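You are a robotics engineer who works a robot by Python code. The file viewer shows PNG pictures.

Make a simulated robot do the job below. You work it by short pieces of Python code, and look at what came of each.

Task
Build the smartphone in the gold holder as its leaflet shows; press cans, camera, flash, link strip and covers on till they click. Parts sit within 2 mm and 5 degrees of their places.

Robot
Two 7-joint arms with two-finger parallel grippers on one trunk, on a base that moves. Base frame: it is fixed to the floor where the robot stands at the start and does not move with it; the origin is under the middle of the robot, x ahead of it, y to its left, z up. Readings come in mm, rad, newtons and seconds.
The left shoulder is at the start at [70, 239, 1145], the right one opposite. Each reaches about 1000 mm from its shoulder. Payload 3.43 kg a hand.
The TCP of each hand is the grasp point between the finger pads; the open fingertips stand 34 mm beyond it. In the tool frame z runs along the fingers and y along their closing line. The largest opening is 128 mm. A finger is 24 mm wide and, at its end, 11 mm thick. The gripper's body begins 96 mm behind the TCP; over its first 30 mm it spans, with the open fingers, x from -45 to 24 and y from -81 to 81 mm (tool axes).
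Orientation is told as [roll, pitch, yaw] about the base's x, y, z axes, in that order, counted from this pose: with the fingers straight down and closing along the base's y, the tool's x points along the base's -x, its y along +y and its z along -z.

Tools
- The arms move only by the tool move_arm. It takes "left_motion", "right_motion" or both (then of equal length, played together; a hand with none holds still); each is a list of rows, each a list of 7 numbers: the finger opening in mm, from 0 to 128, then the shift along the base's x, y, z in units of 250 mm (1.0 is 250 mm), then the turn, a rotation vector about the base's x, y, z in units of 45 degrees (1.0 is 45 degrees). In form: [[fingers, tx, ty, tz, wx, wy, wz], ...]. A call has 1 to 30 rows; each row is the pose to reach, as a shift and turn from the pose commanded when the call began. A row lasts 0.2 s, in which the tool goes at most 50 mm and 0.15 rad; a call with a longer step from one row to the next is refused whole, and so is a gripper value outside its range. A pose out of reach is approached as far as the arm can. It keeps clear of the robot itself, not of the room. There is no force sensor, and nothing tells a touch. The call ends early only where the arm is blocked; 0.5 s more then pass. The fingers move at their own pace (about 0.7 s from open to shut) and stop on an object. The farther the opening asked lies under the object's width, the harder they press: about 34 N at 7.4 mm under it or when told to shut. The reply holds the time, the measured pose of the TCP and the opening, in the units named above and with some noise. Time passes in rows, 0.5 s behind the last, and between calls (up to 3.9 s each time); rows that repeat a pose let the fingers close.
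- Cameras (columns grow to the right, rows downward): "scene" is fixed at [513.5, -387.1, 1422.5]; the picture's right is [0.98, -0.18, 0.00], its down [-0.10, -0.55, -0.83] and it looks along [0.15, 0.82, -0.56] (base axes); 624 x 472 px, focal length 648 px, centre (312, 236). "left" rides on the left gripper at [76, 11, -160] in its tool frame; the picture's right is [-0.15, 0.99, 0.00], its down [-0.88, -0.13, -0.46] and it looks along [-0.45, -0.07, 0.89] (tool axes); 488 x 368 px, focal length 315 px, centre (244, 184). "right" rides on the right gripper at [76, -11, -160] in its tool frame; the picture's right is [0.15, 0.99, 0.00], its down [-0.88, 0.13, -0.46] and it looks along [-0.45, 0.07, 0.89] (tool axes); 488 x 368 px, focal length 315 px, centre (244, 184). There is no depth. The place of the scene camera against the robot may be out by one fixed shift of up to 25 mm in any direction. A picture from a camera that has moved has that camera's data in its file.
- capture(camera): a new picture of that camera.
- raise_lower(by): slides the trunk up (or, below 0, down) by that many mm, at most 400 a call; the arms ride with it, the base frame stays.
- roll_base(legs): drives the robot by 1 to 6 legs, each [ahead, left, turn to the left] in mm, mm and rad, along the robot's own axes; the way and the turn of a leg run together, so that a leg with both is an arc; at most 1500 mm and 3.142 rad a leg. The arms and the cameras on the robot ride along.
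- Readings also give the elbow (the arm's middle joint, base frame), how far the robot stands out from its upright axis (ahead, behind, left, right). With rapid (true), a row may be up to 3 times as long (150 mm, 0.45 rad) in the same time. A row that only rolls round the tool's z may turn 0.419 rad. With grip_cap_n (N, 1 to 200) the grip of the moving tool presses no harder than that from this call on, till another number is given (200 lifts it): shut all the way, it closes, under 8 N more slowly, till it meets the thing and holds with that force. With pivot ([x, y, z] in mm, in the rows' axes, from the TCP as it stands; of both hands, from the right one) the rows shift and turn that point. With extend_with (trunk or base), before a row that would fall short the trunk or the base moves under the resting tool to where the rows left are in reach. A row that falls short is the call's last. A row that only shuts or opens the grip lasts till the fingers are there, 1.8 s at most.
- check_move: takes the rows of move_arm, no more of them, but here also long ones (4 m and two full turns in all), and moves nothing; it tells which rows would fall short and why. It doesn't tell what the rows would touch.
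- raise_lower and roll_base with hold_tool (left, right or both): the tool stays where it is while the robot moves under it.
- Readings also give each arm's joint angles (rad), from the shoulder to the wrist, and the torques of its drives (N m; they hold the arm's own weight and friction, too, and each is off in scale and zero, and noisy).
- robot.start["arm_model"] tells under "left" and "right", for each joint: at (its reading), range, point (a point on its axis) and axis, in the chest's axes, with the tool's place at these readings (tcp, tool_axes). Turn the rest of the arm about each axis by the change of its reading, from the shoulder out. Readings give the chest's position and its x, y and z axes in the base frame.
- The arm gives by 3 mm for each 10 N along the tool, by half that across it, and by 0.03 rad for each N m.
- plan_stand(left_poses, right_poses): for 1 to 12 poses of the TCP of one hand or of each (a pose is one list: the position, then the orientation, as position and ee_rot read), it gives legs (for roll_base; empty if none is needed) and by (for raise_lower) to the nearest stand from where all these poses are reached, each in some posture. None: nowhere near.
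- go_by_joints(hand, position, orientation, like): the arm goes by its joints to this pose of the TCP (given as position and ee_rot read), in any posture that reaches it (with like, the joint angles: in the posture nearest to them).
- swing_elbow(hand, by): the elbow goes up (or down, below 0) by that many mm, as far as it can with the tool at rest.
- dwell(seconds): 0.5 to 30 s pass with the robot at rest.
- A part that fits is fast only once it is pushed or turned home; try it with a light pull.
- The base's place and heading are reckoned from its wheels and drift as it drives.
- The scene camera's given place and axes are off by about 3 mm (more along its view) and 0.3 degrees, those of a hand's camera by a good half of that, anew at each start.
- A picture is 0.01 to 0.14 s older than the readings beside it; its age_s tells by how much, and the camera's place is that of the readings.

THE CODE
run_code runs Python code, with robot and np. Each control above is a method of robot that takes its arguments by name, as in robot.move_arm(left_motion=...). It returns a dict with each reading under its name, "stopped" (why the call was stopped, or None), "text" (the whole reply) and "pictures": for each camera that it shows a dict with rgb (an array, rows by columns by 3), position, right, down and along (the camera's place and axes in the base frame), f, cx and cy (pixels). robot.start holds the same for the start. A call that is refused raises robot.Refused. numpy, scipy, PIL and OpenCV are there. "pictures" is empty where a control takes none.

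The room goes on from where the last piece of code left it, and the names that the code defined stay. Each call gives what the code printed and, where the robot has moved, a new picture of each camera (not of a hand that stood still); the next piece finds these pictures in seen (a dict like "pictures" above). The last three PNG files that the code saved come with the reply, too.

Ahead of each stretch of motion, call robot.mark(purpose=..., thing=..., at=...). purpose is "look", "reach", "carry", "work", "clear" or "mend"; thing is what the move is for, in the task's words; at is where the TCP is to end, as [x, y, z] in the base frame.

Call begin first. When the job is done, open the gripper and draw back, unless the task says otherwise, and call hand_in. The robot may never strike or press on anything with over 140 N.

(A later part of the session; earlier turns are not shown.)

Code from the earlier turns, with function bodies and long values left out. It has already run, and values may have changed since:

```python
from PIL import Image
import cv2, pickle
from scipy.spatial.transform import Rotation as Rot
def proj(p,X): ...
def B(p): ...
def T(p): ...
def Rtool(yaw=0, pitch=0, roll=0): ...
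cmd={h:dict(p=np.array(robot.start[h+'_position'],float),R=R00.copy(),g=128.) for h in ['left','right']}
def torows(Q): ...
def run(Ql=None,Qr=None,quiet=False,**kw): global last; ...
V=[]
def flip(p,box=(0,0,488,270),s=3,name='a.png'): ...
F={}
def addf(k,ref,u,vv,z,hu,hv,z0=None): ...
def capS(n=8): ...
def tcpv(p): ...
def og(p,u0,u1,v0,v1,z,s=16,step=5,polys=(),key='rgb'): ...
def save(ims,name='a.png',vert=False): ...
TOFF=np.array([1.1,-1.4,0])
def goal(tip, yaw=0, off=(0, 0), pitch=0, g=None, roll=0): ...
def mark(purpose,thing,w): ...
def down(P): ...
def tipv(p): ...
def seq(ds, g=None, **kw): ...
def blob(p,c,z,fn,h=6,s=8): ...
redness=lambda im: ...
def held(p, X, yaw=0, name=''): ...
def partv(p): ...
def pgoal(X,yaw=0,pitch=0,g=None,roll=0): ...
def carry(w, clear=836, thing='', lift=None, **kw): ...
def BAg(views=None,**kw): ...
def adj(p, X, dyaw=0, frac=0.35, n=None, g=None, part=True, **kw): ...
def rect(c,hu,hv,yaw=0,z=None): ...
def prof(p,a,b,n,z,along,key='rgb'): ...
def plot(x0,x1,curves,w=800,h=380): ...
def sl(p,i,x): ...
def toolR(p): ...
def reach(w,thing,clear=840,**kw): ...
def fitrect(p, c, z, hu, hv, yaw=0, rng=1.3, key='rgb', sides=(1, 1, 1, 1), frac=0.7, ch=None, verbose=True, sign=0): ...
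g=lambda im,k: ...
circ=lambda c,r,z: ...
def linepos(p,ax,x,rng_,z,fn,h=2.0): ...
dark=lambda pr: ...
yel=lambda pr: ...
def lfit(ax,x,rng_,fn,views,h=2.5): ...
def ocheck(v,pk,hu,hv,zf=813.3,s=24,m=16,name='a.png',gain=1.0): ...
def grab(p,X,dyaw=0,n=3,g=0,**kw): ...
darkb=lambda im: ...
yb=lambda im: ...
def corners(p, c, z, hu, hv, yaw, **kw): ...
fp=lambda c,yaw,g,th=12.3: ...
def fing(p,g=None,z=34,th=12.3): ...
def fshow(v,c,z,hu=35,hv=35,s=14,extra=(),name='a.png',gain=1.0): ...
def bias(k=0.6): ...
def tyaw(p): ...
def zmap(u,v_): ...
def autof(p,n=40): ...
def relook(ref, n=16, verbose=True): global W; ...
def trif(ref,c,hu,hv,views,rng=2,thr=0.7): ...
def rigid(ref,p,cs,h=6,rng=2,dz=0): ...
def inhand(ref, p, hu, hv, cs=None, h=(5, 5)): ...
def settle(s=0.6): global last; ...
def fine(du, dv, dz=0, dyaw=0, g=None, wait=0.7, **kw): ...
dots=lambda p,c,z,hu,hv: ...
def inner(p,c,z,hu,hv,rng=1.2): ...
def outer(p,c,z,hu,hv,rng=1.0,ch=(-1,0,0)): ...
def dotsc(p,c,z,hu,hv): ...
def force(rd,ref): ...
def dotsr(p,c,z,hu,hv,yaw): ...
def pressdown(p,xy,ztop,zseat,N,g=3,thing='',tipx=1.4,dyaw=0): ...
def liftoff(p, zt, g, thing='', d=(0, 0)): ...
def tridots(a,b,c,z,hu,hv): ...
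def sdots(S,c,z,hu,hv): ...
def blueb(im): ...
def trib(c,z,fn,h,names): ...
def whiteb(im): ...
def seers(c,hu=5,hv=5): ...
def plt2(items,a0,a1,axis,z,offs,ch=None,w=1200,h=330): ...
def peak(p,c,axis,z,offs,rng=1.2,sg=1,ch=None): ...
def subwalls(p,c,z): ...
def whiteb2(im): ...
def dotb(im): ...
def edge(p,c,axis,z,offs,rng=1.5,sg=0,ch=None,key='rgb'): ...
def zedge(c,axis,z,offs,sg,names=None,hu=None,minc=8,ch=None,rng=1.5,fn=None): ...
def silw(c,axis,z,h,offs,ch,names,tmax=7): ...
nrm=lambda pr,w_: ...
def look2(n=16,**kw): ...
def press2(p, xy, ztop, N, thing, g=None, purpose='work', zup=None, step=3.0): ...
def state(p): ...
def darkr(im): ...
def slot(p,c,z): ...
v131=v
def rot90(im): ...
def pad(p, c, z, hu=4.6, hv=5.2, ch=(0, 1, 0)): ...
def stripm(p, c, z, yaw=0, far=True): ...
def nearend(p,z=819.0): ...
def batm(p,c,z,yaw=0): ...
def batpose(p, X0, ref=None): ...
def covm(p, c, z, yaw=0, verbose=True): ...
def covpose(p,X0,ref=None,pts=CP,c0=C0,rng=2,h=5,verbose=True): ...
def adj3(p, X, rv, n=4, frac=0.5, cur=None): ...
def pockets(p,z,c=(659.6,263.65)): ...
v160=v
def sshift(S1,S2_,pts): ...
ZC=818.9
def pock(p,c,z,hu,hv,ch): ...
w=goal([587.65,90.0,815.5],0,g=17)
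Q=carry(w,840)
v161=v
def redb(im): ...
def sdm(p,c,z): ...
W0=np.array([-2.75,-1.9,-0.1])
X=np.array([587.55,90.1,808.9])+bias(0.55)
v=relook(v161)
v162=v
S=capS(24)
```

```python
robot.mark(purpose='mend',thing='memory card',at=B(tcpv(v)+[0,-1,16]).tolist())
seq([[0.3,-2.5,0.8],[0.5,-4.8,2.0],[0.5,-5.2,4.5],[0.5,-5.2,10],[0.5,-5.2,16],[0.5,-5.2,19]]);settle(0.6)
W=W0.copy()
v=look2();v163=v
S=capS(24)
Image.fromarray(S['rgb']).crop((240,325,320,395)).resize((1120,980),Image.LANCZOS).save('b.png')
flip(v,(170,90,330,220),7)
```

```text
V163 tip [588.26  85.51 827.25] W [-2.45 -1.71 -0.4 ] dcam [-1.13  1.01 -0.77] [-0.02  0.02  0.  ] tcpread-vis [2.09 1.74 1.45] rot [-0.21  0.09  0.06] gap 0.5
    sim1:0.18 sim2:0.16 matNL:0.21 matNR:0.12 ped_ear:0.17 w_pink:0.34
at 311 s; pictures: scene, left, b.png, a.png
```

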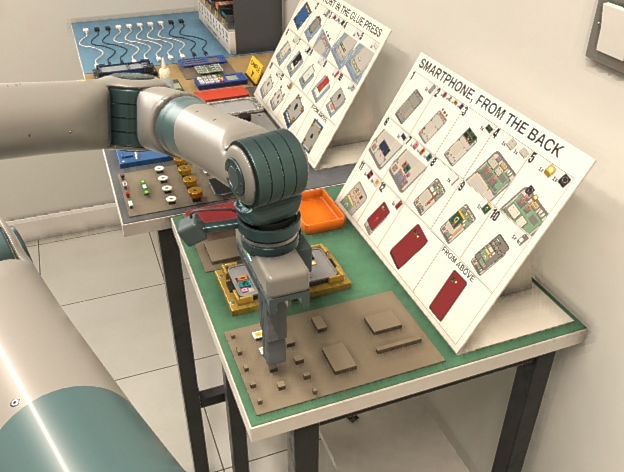

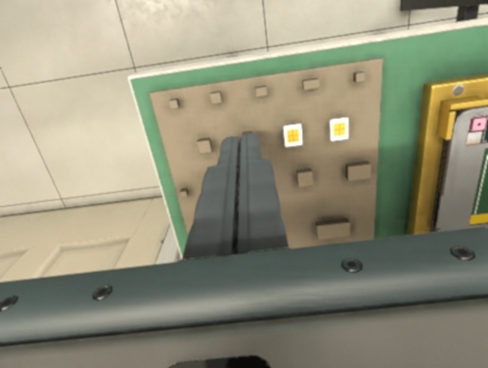

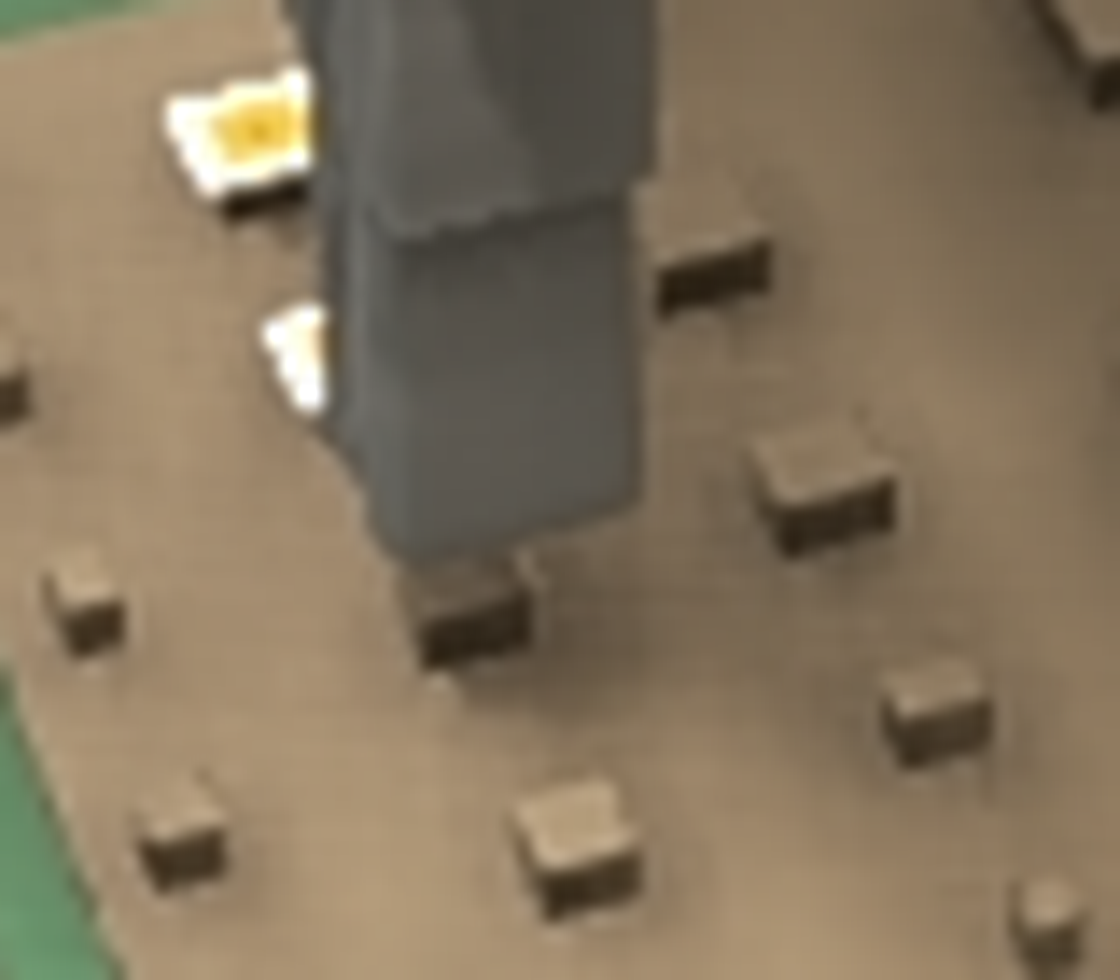

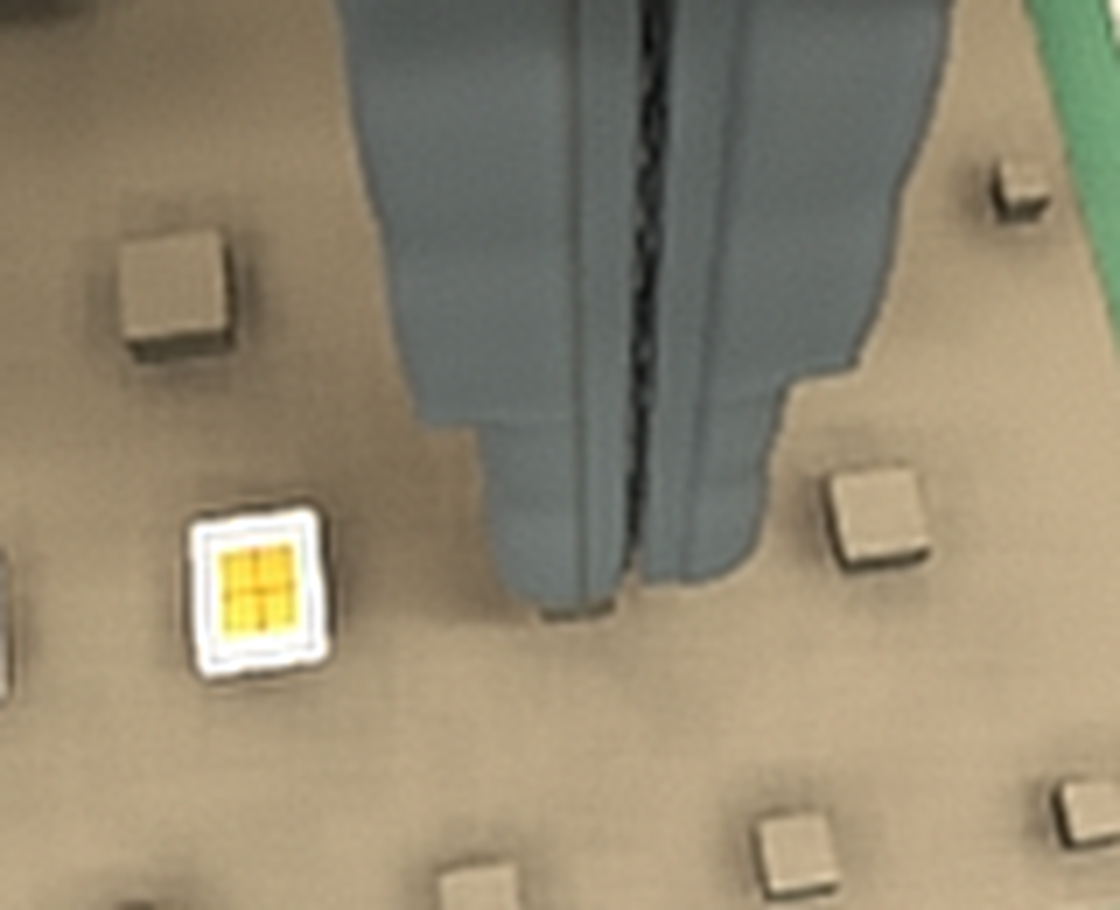

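```python
print(T(Rtool(0,0,30)@np.array([0,0,1.])))
vv={p['name']:p for p in V if p is not None and 'name' in p and p.get('kind')!='S'}
save([og(vv[k],608,640,150,186,808.5,11) for k in ('V99','V131','V144')]+[og(S,608,640,150,186,808.5,11)])
```

```text
[ 0.    0.5  -0.87]
at 311 s; pictures: a.png
```

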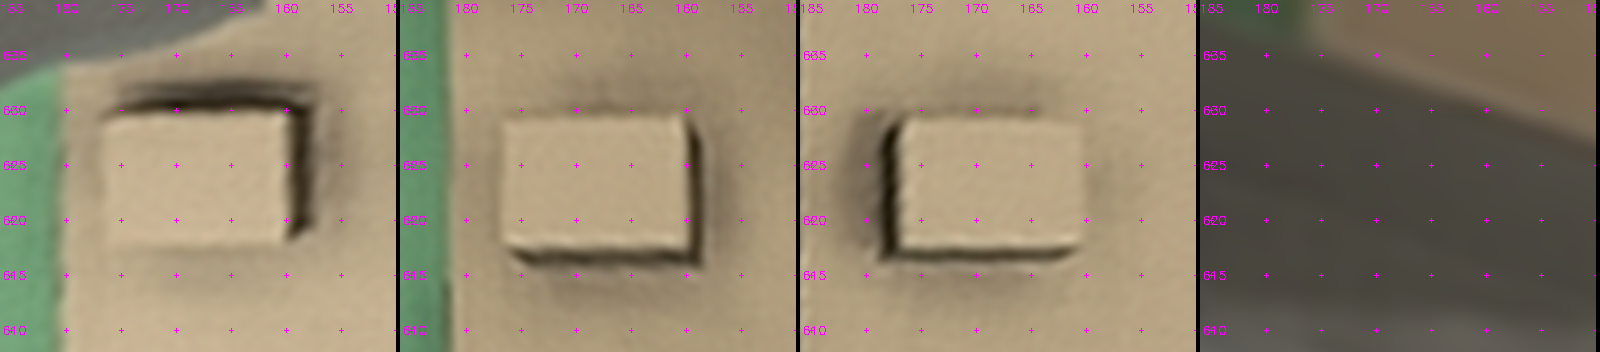

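```python
W=W0.copy()
w=goal([624.2,165.5,826.0],0,roll=-35,g=0)
Q=carry(w,834);print(len(Q),robot.check_move(left_motion=torows(Q))['text'][:300])
mark('mend','memory card',w);run(Q,quiet=True);settle(0.7)
v=look2();v164=v
S=capS(30)
uv=proj(S,B(tipv(v)));print(uv)
Image.fromarray(S['rgb']).crop((int(uv[0])-30,int(uv[1])-30,int(uv[0])+30,int(uv[1])+25)).resize((1080,990),Image.LANCZOS).save('b.png')
flip(v,(150,70,350,220),6)
```

```text
10 every row is in reach
V164 tip [624.04 166.29 825.19] W [-3.   -1.18 -0.86] dcam [-1.24  1.96 -1.49] [ 0.05  0.   -0.02] tcpread-vis [ 1.76 -0.04  1.11] rot [ 0.14 -0.22 -0.06] gap 0.5
    sim1:0.22 sim2:0.02 matNL:0.35 matNR:0.25 screwR:0.09 w_pink:0.08 w_teal:0.13 w_orange:0.10 w_icon:0.01 clampN:1.73
[280.84 313.65]
at 314 s; pictures: scene, left, b.png, a.png
```

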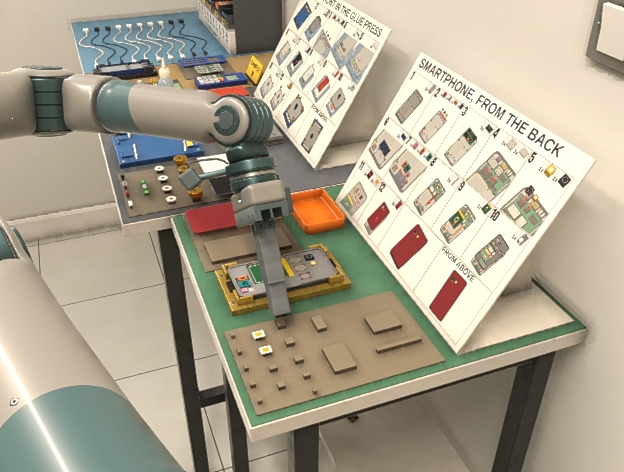

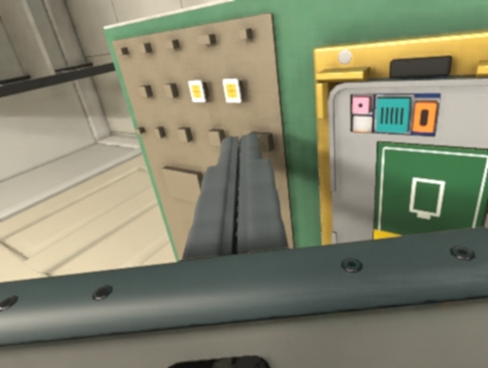

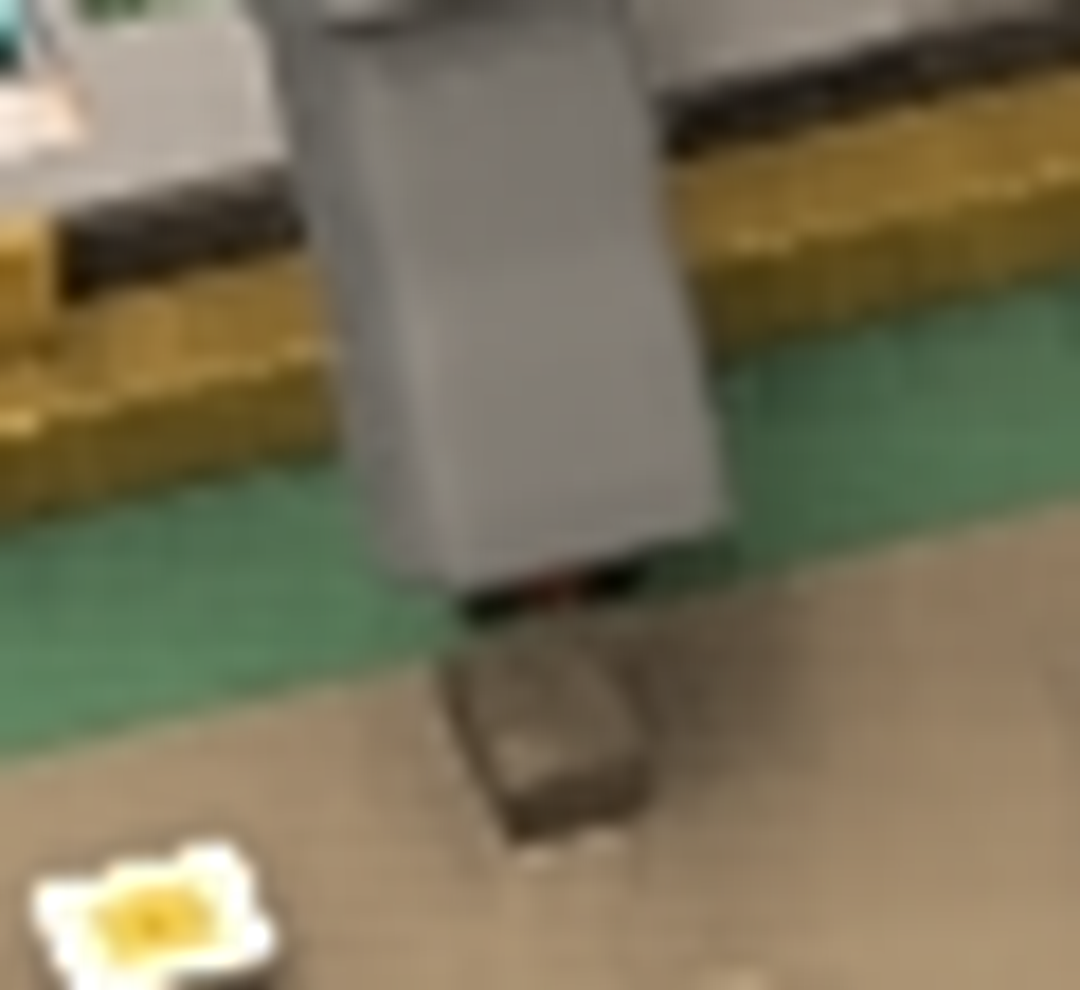

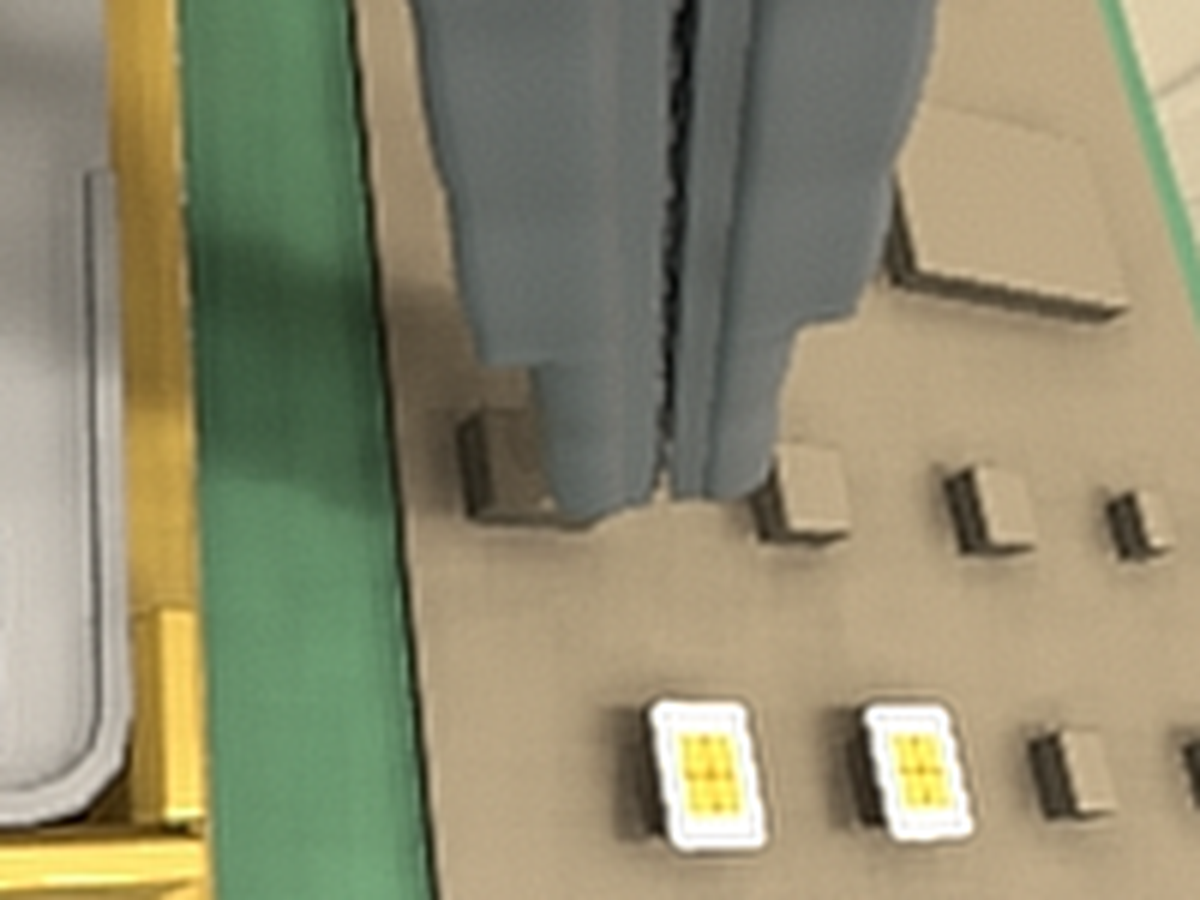

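```python
import inspect
S=capS(8)
im=S['rgb']
uv=proj(S,B([624,166,820]));print(uv)
x,y=int(uv[0]),int(uv[1])
c=np.clip(im[y-45:y+45,x-60:x+60],0,255).astype(np.uint8)
Image.fromarray(cv2.resize(c,None,fx=8,fy=8,interpolation=cv2.INTER_CUBIC)).save('a.png')
Image.fromarray(cv2.resize(np.clip(v['rgb'],0,255).astype(np.uint8),None,fx=2,fy=2,interpolation=cv2.INTER_CUBIC)).save('b.png')
```

```text
[280.95 316.65]
at 314 s; pictures: a.png, b.png
```

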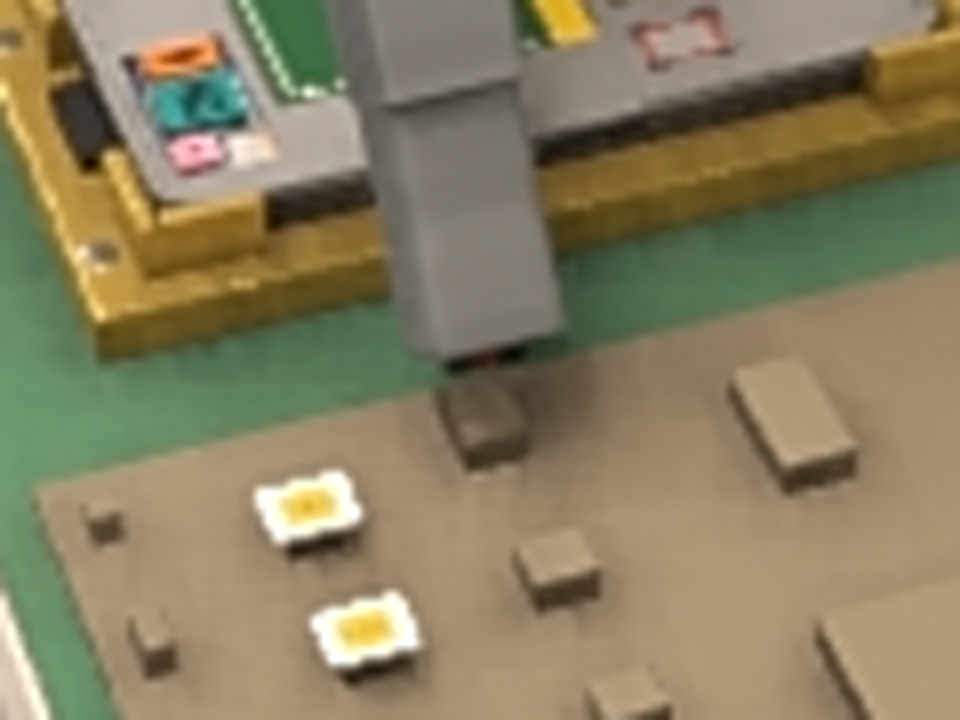

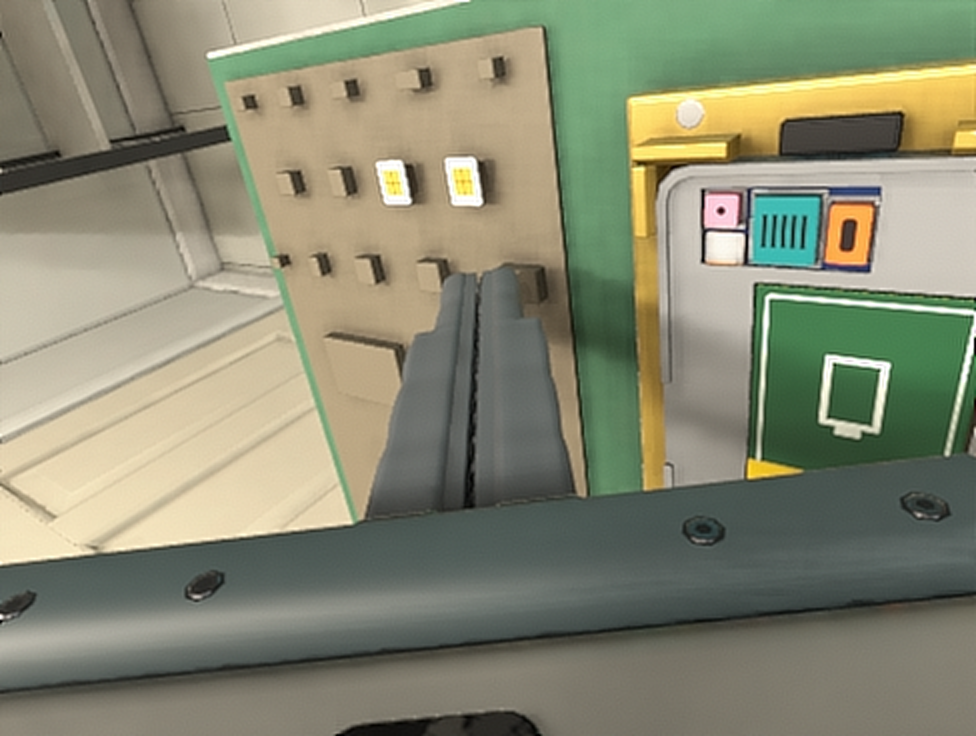

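```python
def line(w,n=6):
    c=cmd['left'];t=np.arange(1,n+1)/n;m=3*t**2-2*t**3
    rv=Rot.from_matrix(w[1]@c['R'].T).as_rotvec()
    return np.c_[np.full(n,w[2]),m[:,None]*(w[0]-c['p']),m[:,None]*rv]
W=np.array([-2.9,-1.45,-0.5]);W0=W.copy()
w=goal([624.1,163.9,816.2],0,roll=-13,g=0)
mark('mend','memory card',w)
r=run(line(w,6),quiet=True);settle(0.6)
v=look2();v165=v
S=capS(12)
def scrop(S,X,hw=40,hh=30,k=12):
    uv=proj(S,B(X));x,y=int(uv[0]),int(uv[1])
    c=np.clip(S['rgb'][y-hh:y+hh,x-hw:x+hw],0,255).astype(np.uint8)
    im=cv2.resize(c,None,fx=k,fy=k,interpolation=cv2.INTER_CUBIC)
    def P(X): return (np.array(proj(S,B(X)))-[x-hw,y-hh]+0.5)*k-0.5
    return im,P
im,P=scrop(S,[624,166,812])
im=np.clip(im*1.4,0,255).astype(np.uint8);im2=im.copy()
for q in fing(v,z=33): cv2.polylines(im2,[np.int32([P(x) for x in q])],True,(0,255,255),1,cv2.LINE_AA)
cv2.polylines(im2,[np.int32([P([a,b,808.5]) for a,b in[(617.6,159.8),(629.6,159.8),(629.6,176.8),(617.6,176.8)]])],True,(0,255,0),1,cv2.LINE_AA)
save([im,im2],vert=True)
```

```text
V165 tip [624.34 164.46 816.64] W [-2.59 -0.86 -0.07] dcam [-1.19  0.96 -1.06] [ 0.01 -0.01  0.  ] tcpread-vis [ 3.33 -0.25  1.44] rot [-0.05  0.09 -0.13] gap 0.5
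    sim1:0.08 sim2:0.09 matNL:0.41 matNR:0.03 w_pink:0.14 w_teal:0.18 w_orange:0.05 w_icon:0.18 clampN:0.49
at 317 s; pictures: scene, left, a.png
```

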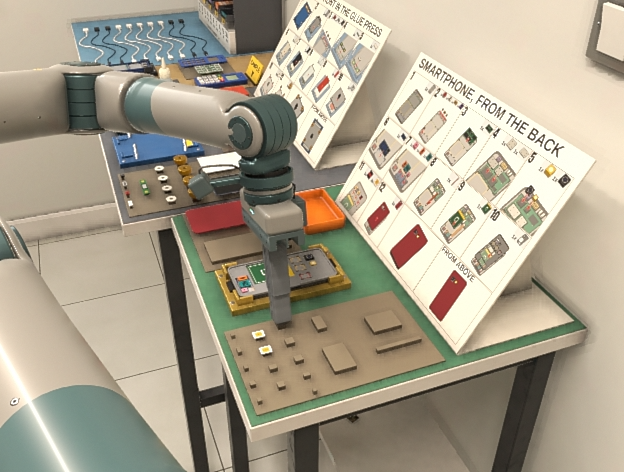

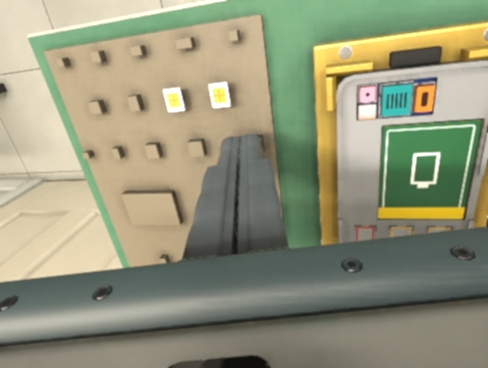

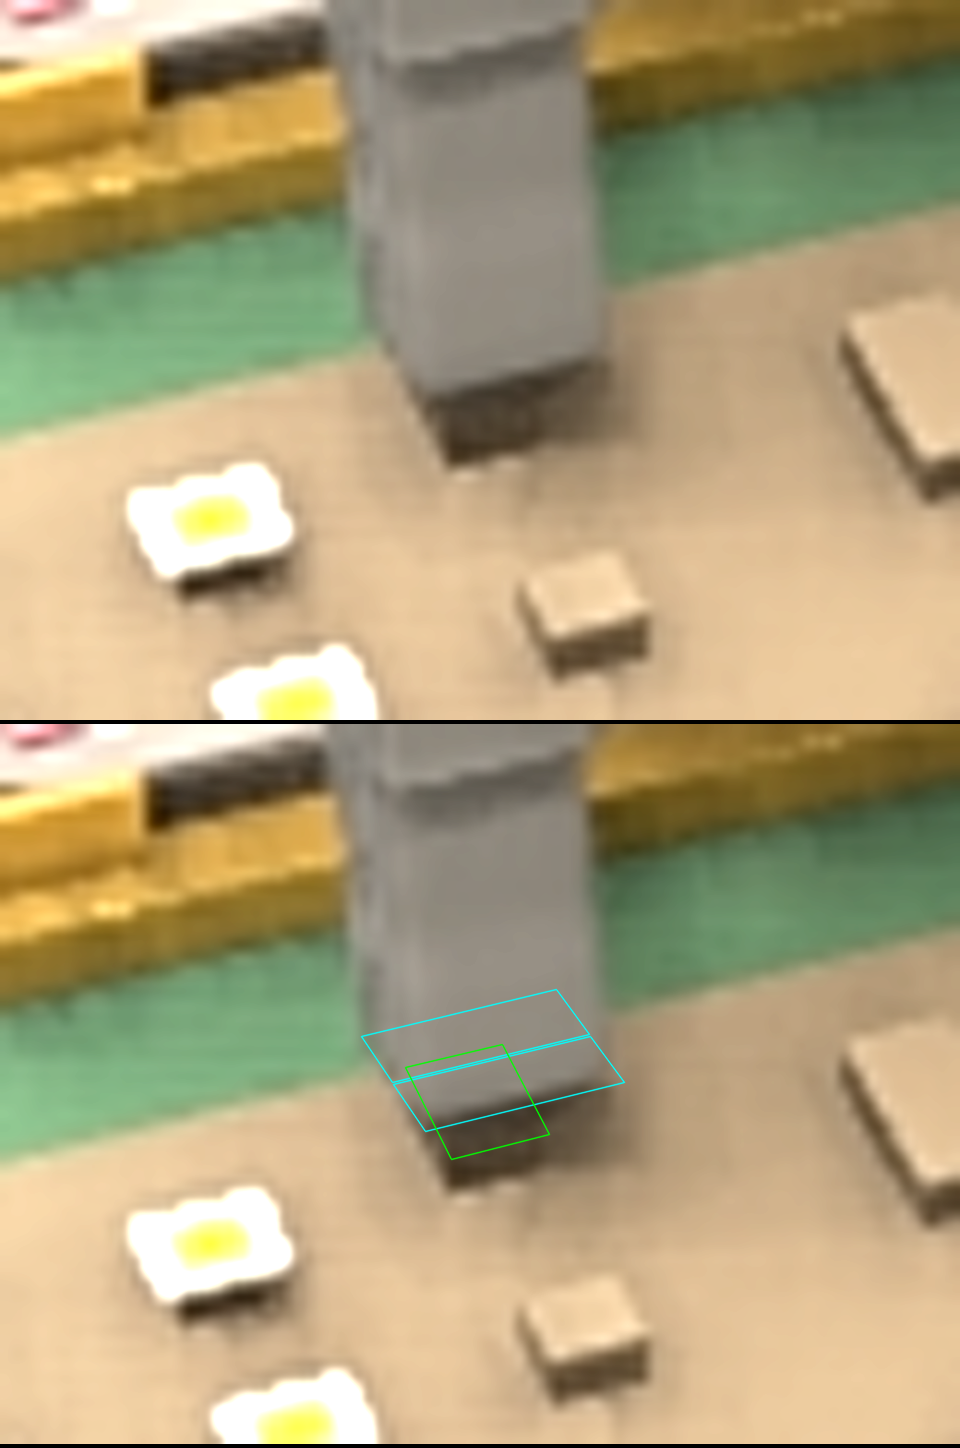

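```python
X=np.array([624.2,163.9,813.7])+bias(0.5)
robot.mark(purpose='mend',thing='memory card',at=B(tcpv(v)+X-tipv(v)).tolist())
r=adj(v,X,0,n=3,part=False);settle(0.6)
v=relook(v165);v166=v
print(force(v['rd'],v165['rd']))
```

```text
V166 tip [624.63 163.6  814.47] W [-2.32 -1.45  0.49] n 40 med err 0.08 gap 0.5 torq [21.49, 5.21, 11.01, 2.81, 0.04, 0.12, -0.06]
[0.05 0.02 0.07]
at 318 s; pictures: scene
```

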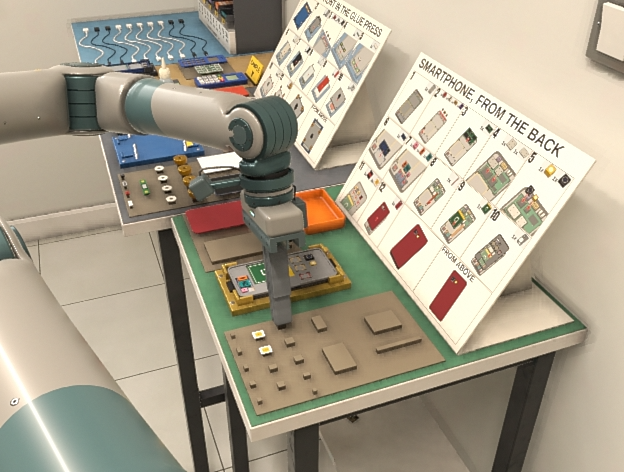

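```python
r=seq([[-0.1,0,-0.5],[-0.1,0,-0.9]]);settle(0.6)
v=relook(v165);v167=v
print(force(v['rd'],v165['rd']))
```

```text
V167 tip [624.39 163.76 813.19] W [-2.46 -1.28  0.1 ] n 39 med err 0.07 gap 0.5 torq [21.45, 5.17, 10.95, 2.77, 0.05, 0.09, -0.04]
[ 0.12 -0.03  0.15]
at 319 s; pictures: scene
```

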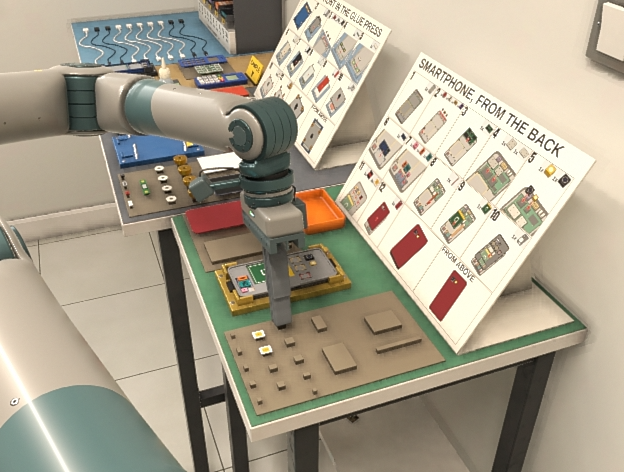

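```python
r=seq([[0,0,0,4],[0,0,0,8],[0,0,0,12],[0,0,0,16],[0,0,0,21],[0,0,0,28]]);settle(0.6)
v=relook(v165);v168=v
save([og(v,600,650,140,195,809.8,14,polys=down(fing(v)))])
```

```text
V168 tip [624.52 163.67 813.43] W [-2.19 -1.29  0.33] n 38 med err 0.09 gap 28.2 torq [21.61, 4.9, 10.98, 2.9, 0.05, 0.11, -0.04]
at 322 s; pictures: scene, left, a.png
```

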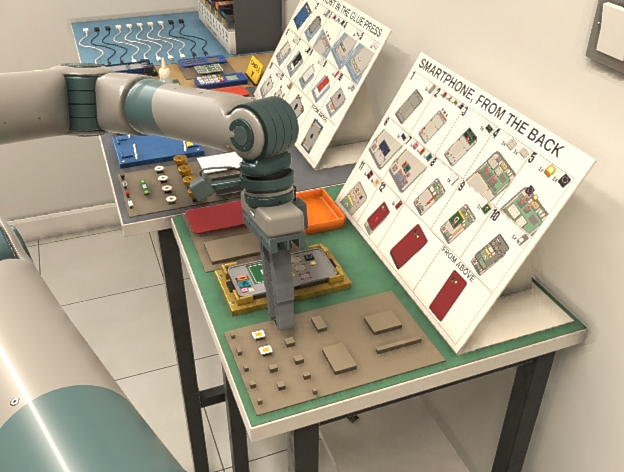

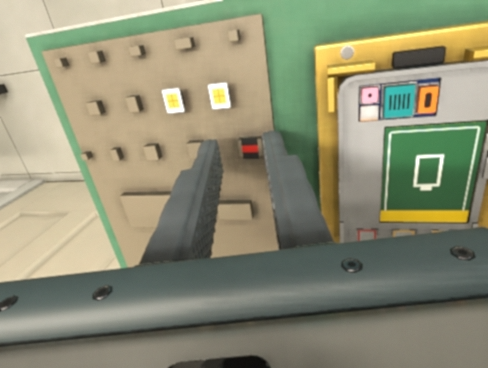

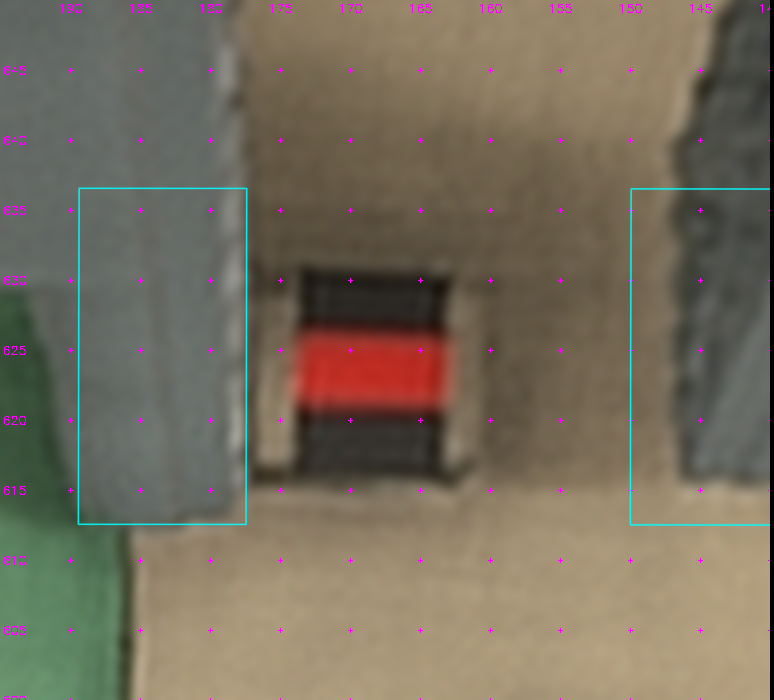

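```python
F['st_canL']['alive']=False
Xsd=sdm(v,(623.6,168.4),809.8)
W0=np.array([-4.75,-1.3,-0.35]);W=W0.copy()
w=goal([Xsd[0],Xsd[1],814.5],90,g=22)
mark('reach','memory card',w)
n=16;Q=line(w,n);t=np.arange(1,n+1)/n
Q[:,3]+=5*np.sin(np.pi*np.minimum(1,t**0.6))
Q[:,0]=np.where(t>0.5,22,28)
# tip path check
c=cmd['left']
for q in Q[::2]:
    R=Rot.from_rotvec(q[4:]).as_matrix()@c['R'];tc=c['p']+q[1:4]+R@TOFF
    cs=[T(tc+R@np.array([x,s*(q[0]/2+y),34]))+[-3.5,-1.3,0] for x in(-12,12) for y in(0,12.3) for s in(1,-1)]
    print(np.round(np.mean(cs,0),1),round(min(k[2] for k in cs),1))
print(np.linalg.norm(np.diff(np.vstack([np.zeros(7),Q]),axis=0)[:,4:],axis=1).max())
```

```text
V168 band 623.52 (5.19) ends [630.64 615.71] sides [173.59 162.98 173.96 163.26] V 168.45
[623.5 163.8 815.9] 810.0
[624.  163.9 817.8] 812.1
[624.8 164.3 818.4] 813.3
[625.5 165.1 818.4] 814.3
[625.8 166.1 818. ] 815.3
[625.7 167.2 817.3] 815.8
[625.2 168.  816.4] 815.8
[624.8 168.4 815.4] 815.3
0.14769034386210608
at 322 s; pictures: none, as the robot has not moved
```

```python
r=run(Q,quiet=True,grip_cap_n=200);settle(0.6)
v=look2();v169=v
save([og(v,590,660,135,205,809.8,11,polys=down(fing(v)))])
sdm(v,Xsd,809.8)
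```

```text
V169 tip [624.03 167.95 814.62] W [-4.16 -1.72 -0.23] dcam [-3.15  0.78 -1.17] [-0.    0.01 -0.  ] tcpread-vis [1.73 0.75 0.78] rot [-0.14  0.14  0.04] gap 22.1
    sim1:0.07 sim2:0.07 matNL:0.11
V169 band 623.58 (5.31) ends [630.83 616.21] sides [173.48 162.69 173.77 163.13] V 168.27
at 326 s; pictures: scene, left, a.png
```

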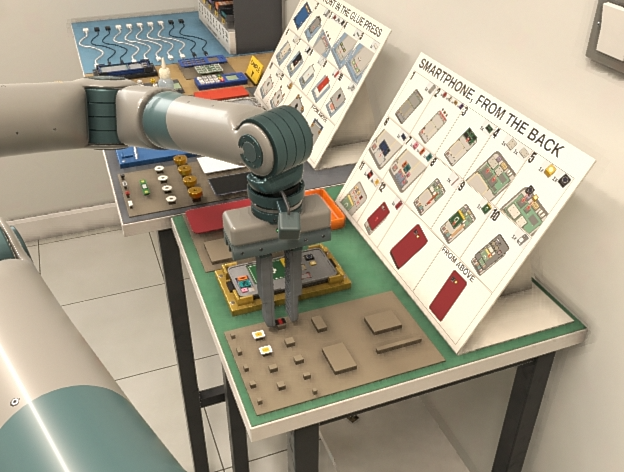

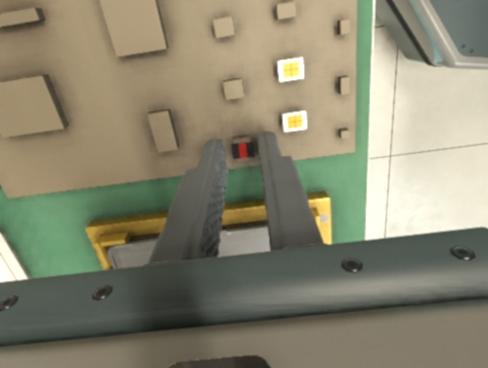

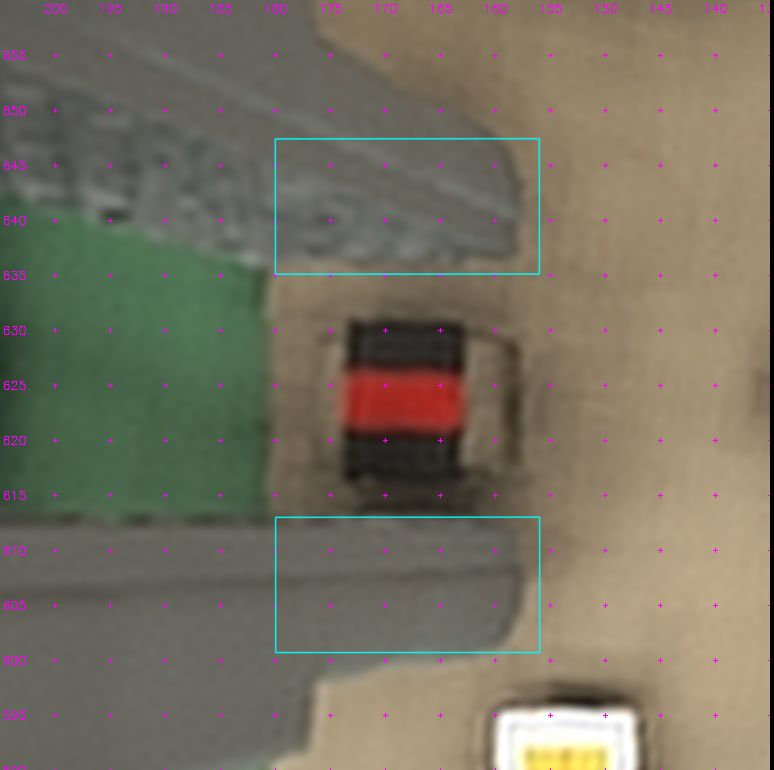

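```python
Xsd=np.array([623.55,168.3,809.8])
X=np.array([623.55,168.3,808.9])+bias(0.5)
robot.mark(purpose='reach',thing='memory card',at=B(tcpv(v)+X-tipv(v)).tolist())
r=adj(v,X,-1.0,n=4,part=False);settle(0.6)
v=relook(v169);v170=v
sdm(v,Xsd,809.8)
save([og(v,600,650,145,195,809.8,12,polys=down(fing(v)))])
```

```text
V170 tip [623.45 167.9  808.99] W [-4.5  -1.81 -0.2 ] n 40 med err 0.10 gap 22.1 torq [23.16, 3.79, 10.66, 2.99, -0.09, -0.07, -0.05]
V170 band 623.56 (5.26) ends [630.89 616.05] sides [173.46 162.73 173.83 162.98] V 168.25
at 328 s; pictures: scene, left, a.png
```

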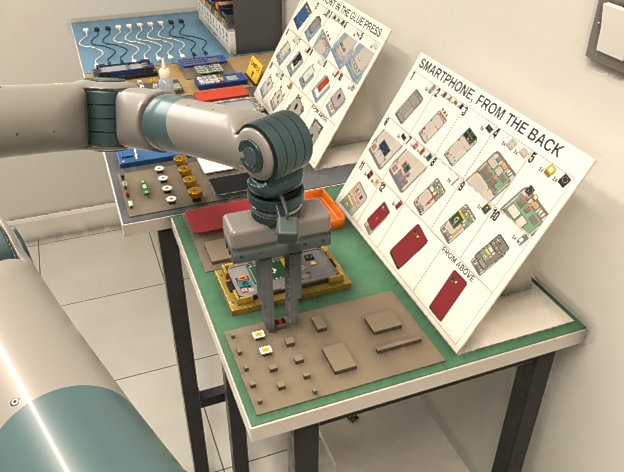

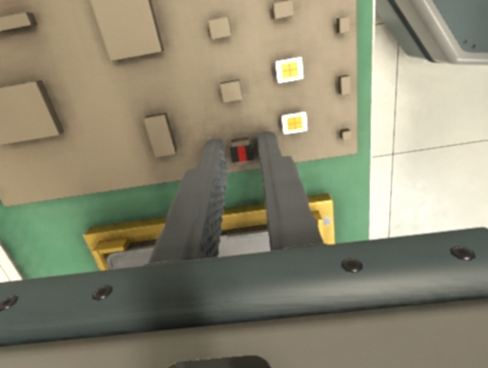

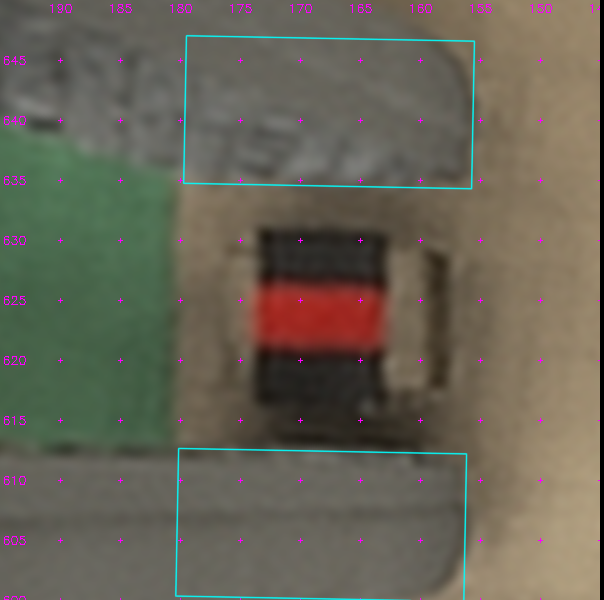

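```python
r=seq([[0,0,0,0]],grip_cap_n=7);settle(0.5)
v=relook(v169);v171=v
Xsd=sdm(v,Xsd,809.8)
save([og(v,600,650,145,195,809.8,12,polys=down(fing(v)))]);print(tyaw(v))
```

```text
V171 tip [623.61 168.14 809.12] W [-4.25 -1.64 -0.07] n 38 med err 0.10 gap 0.0 torq [22.75, 4.29, 10.57, 3.06, -0.07, -0.13, -0.07]
V171 band 624.93 (5.28) ends [629.95 617.21] sides [174.16 164.   173.77 161.85] V 168.45
88.90421007744084
at 329 s; pictures: scene, left, a.png
```

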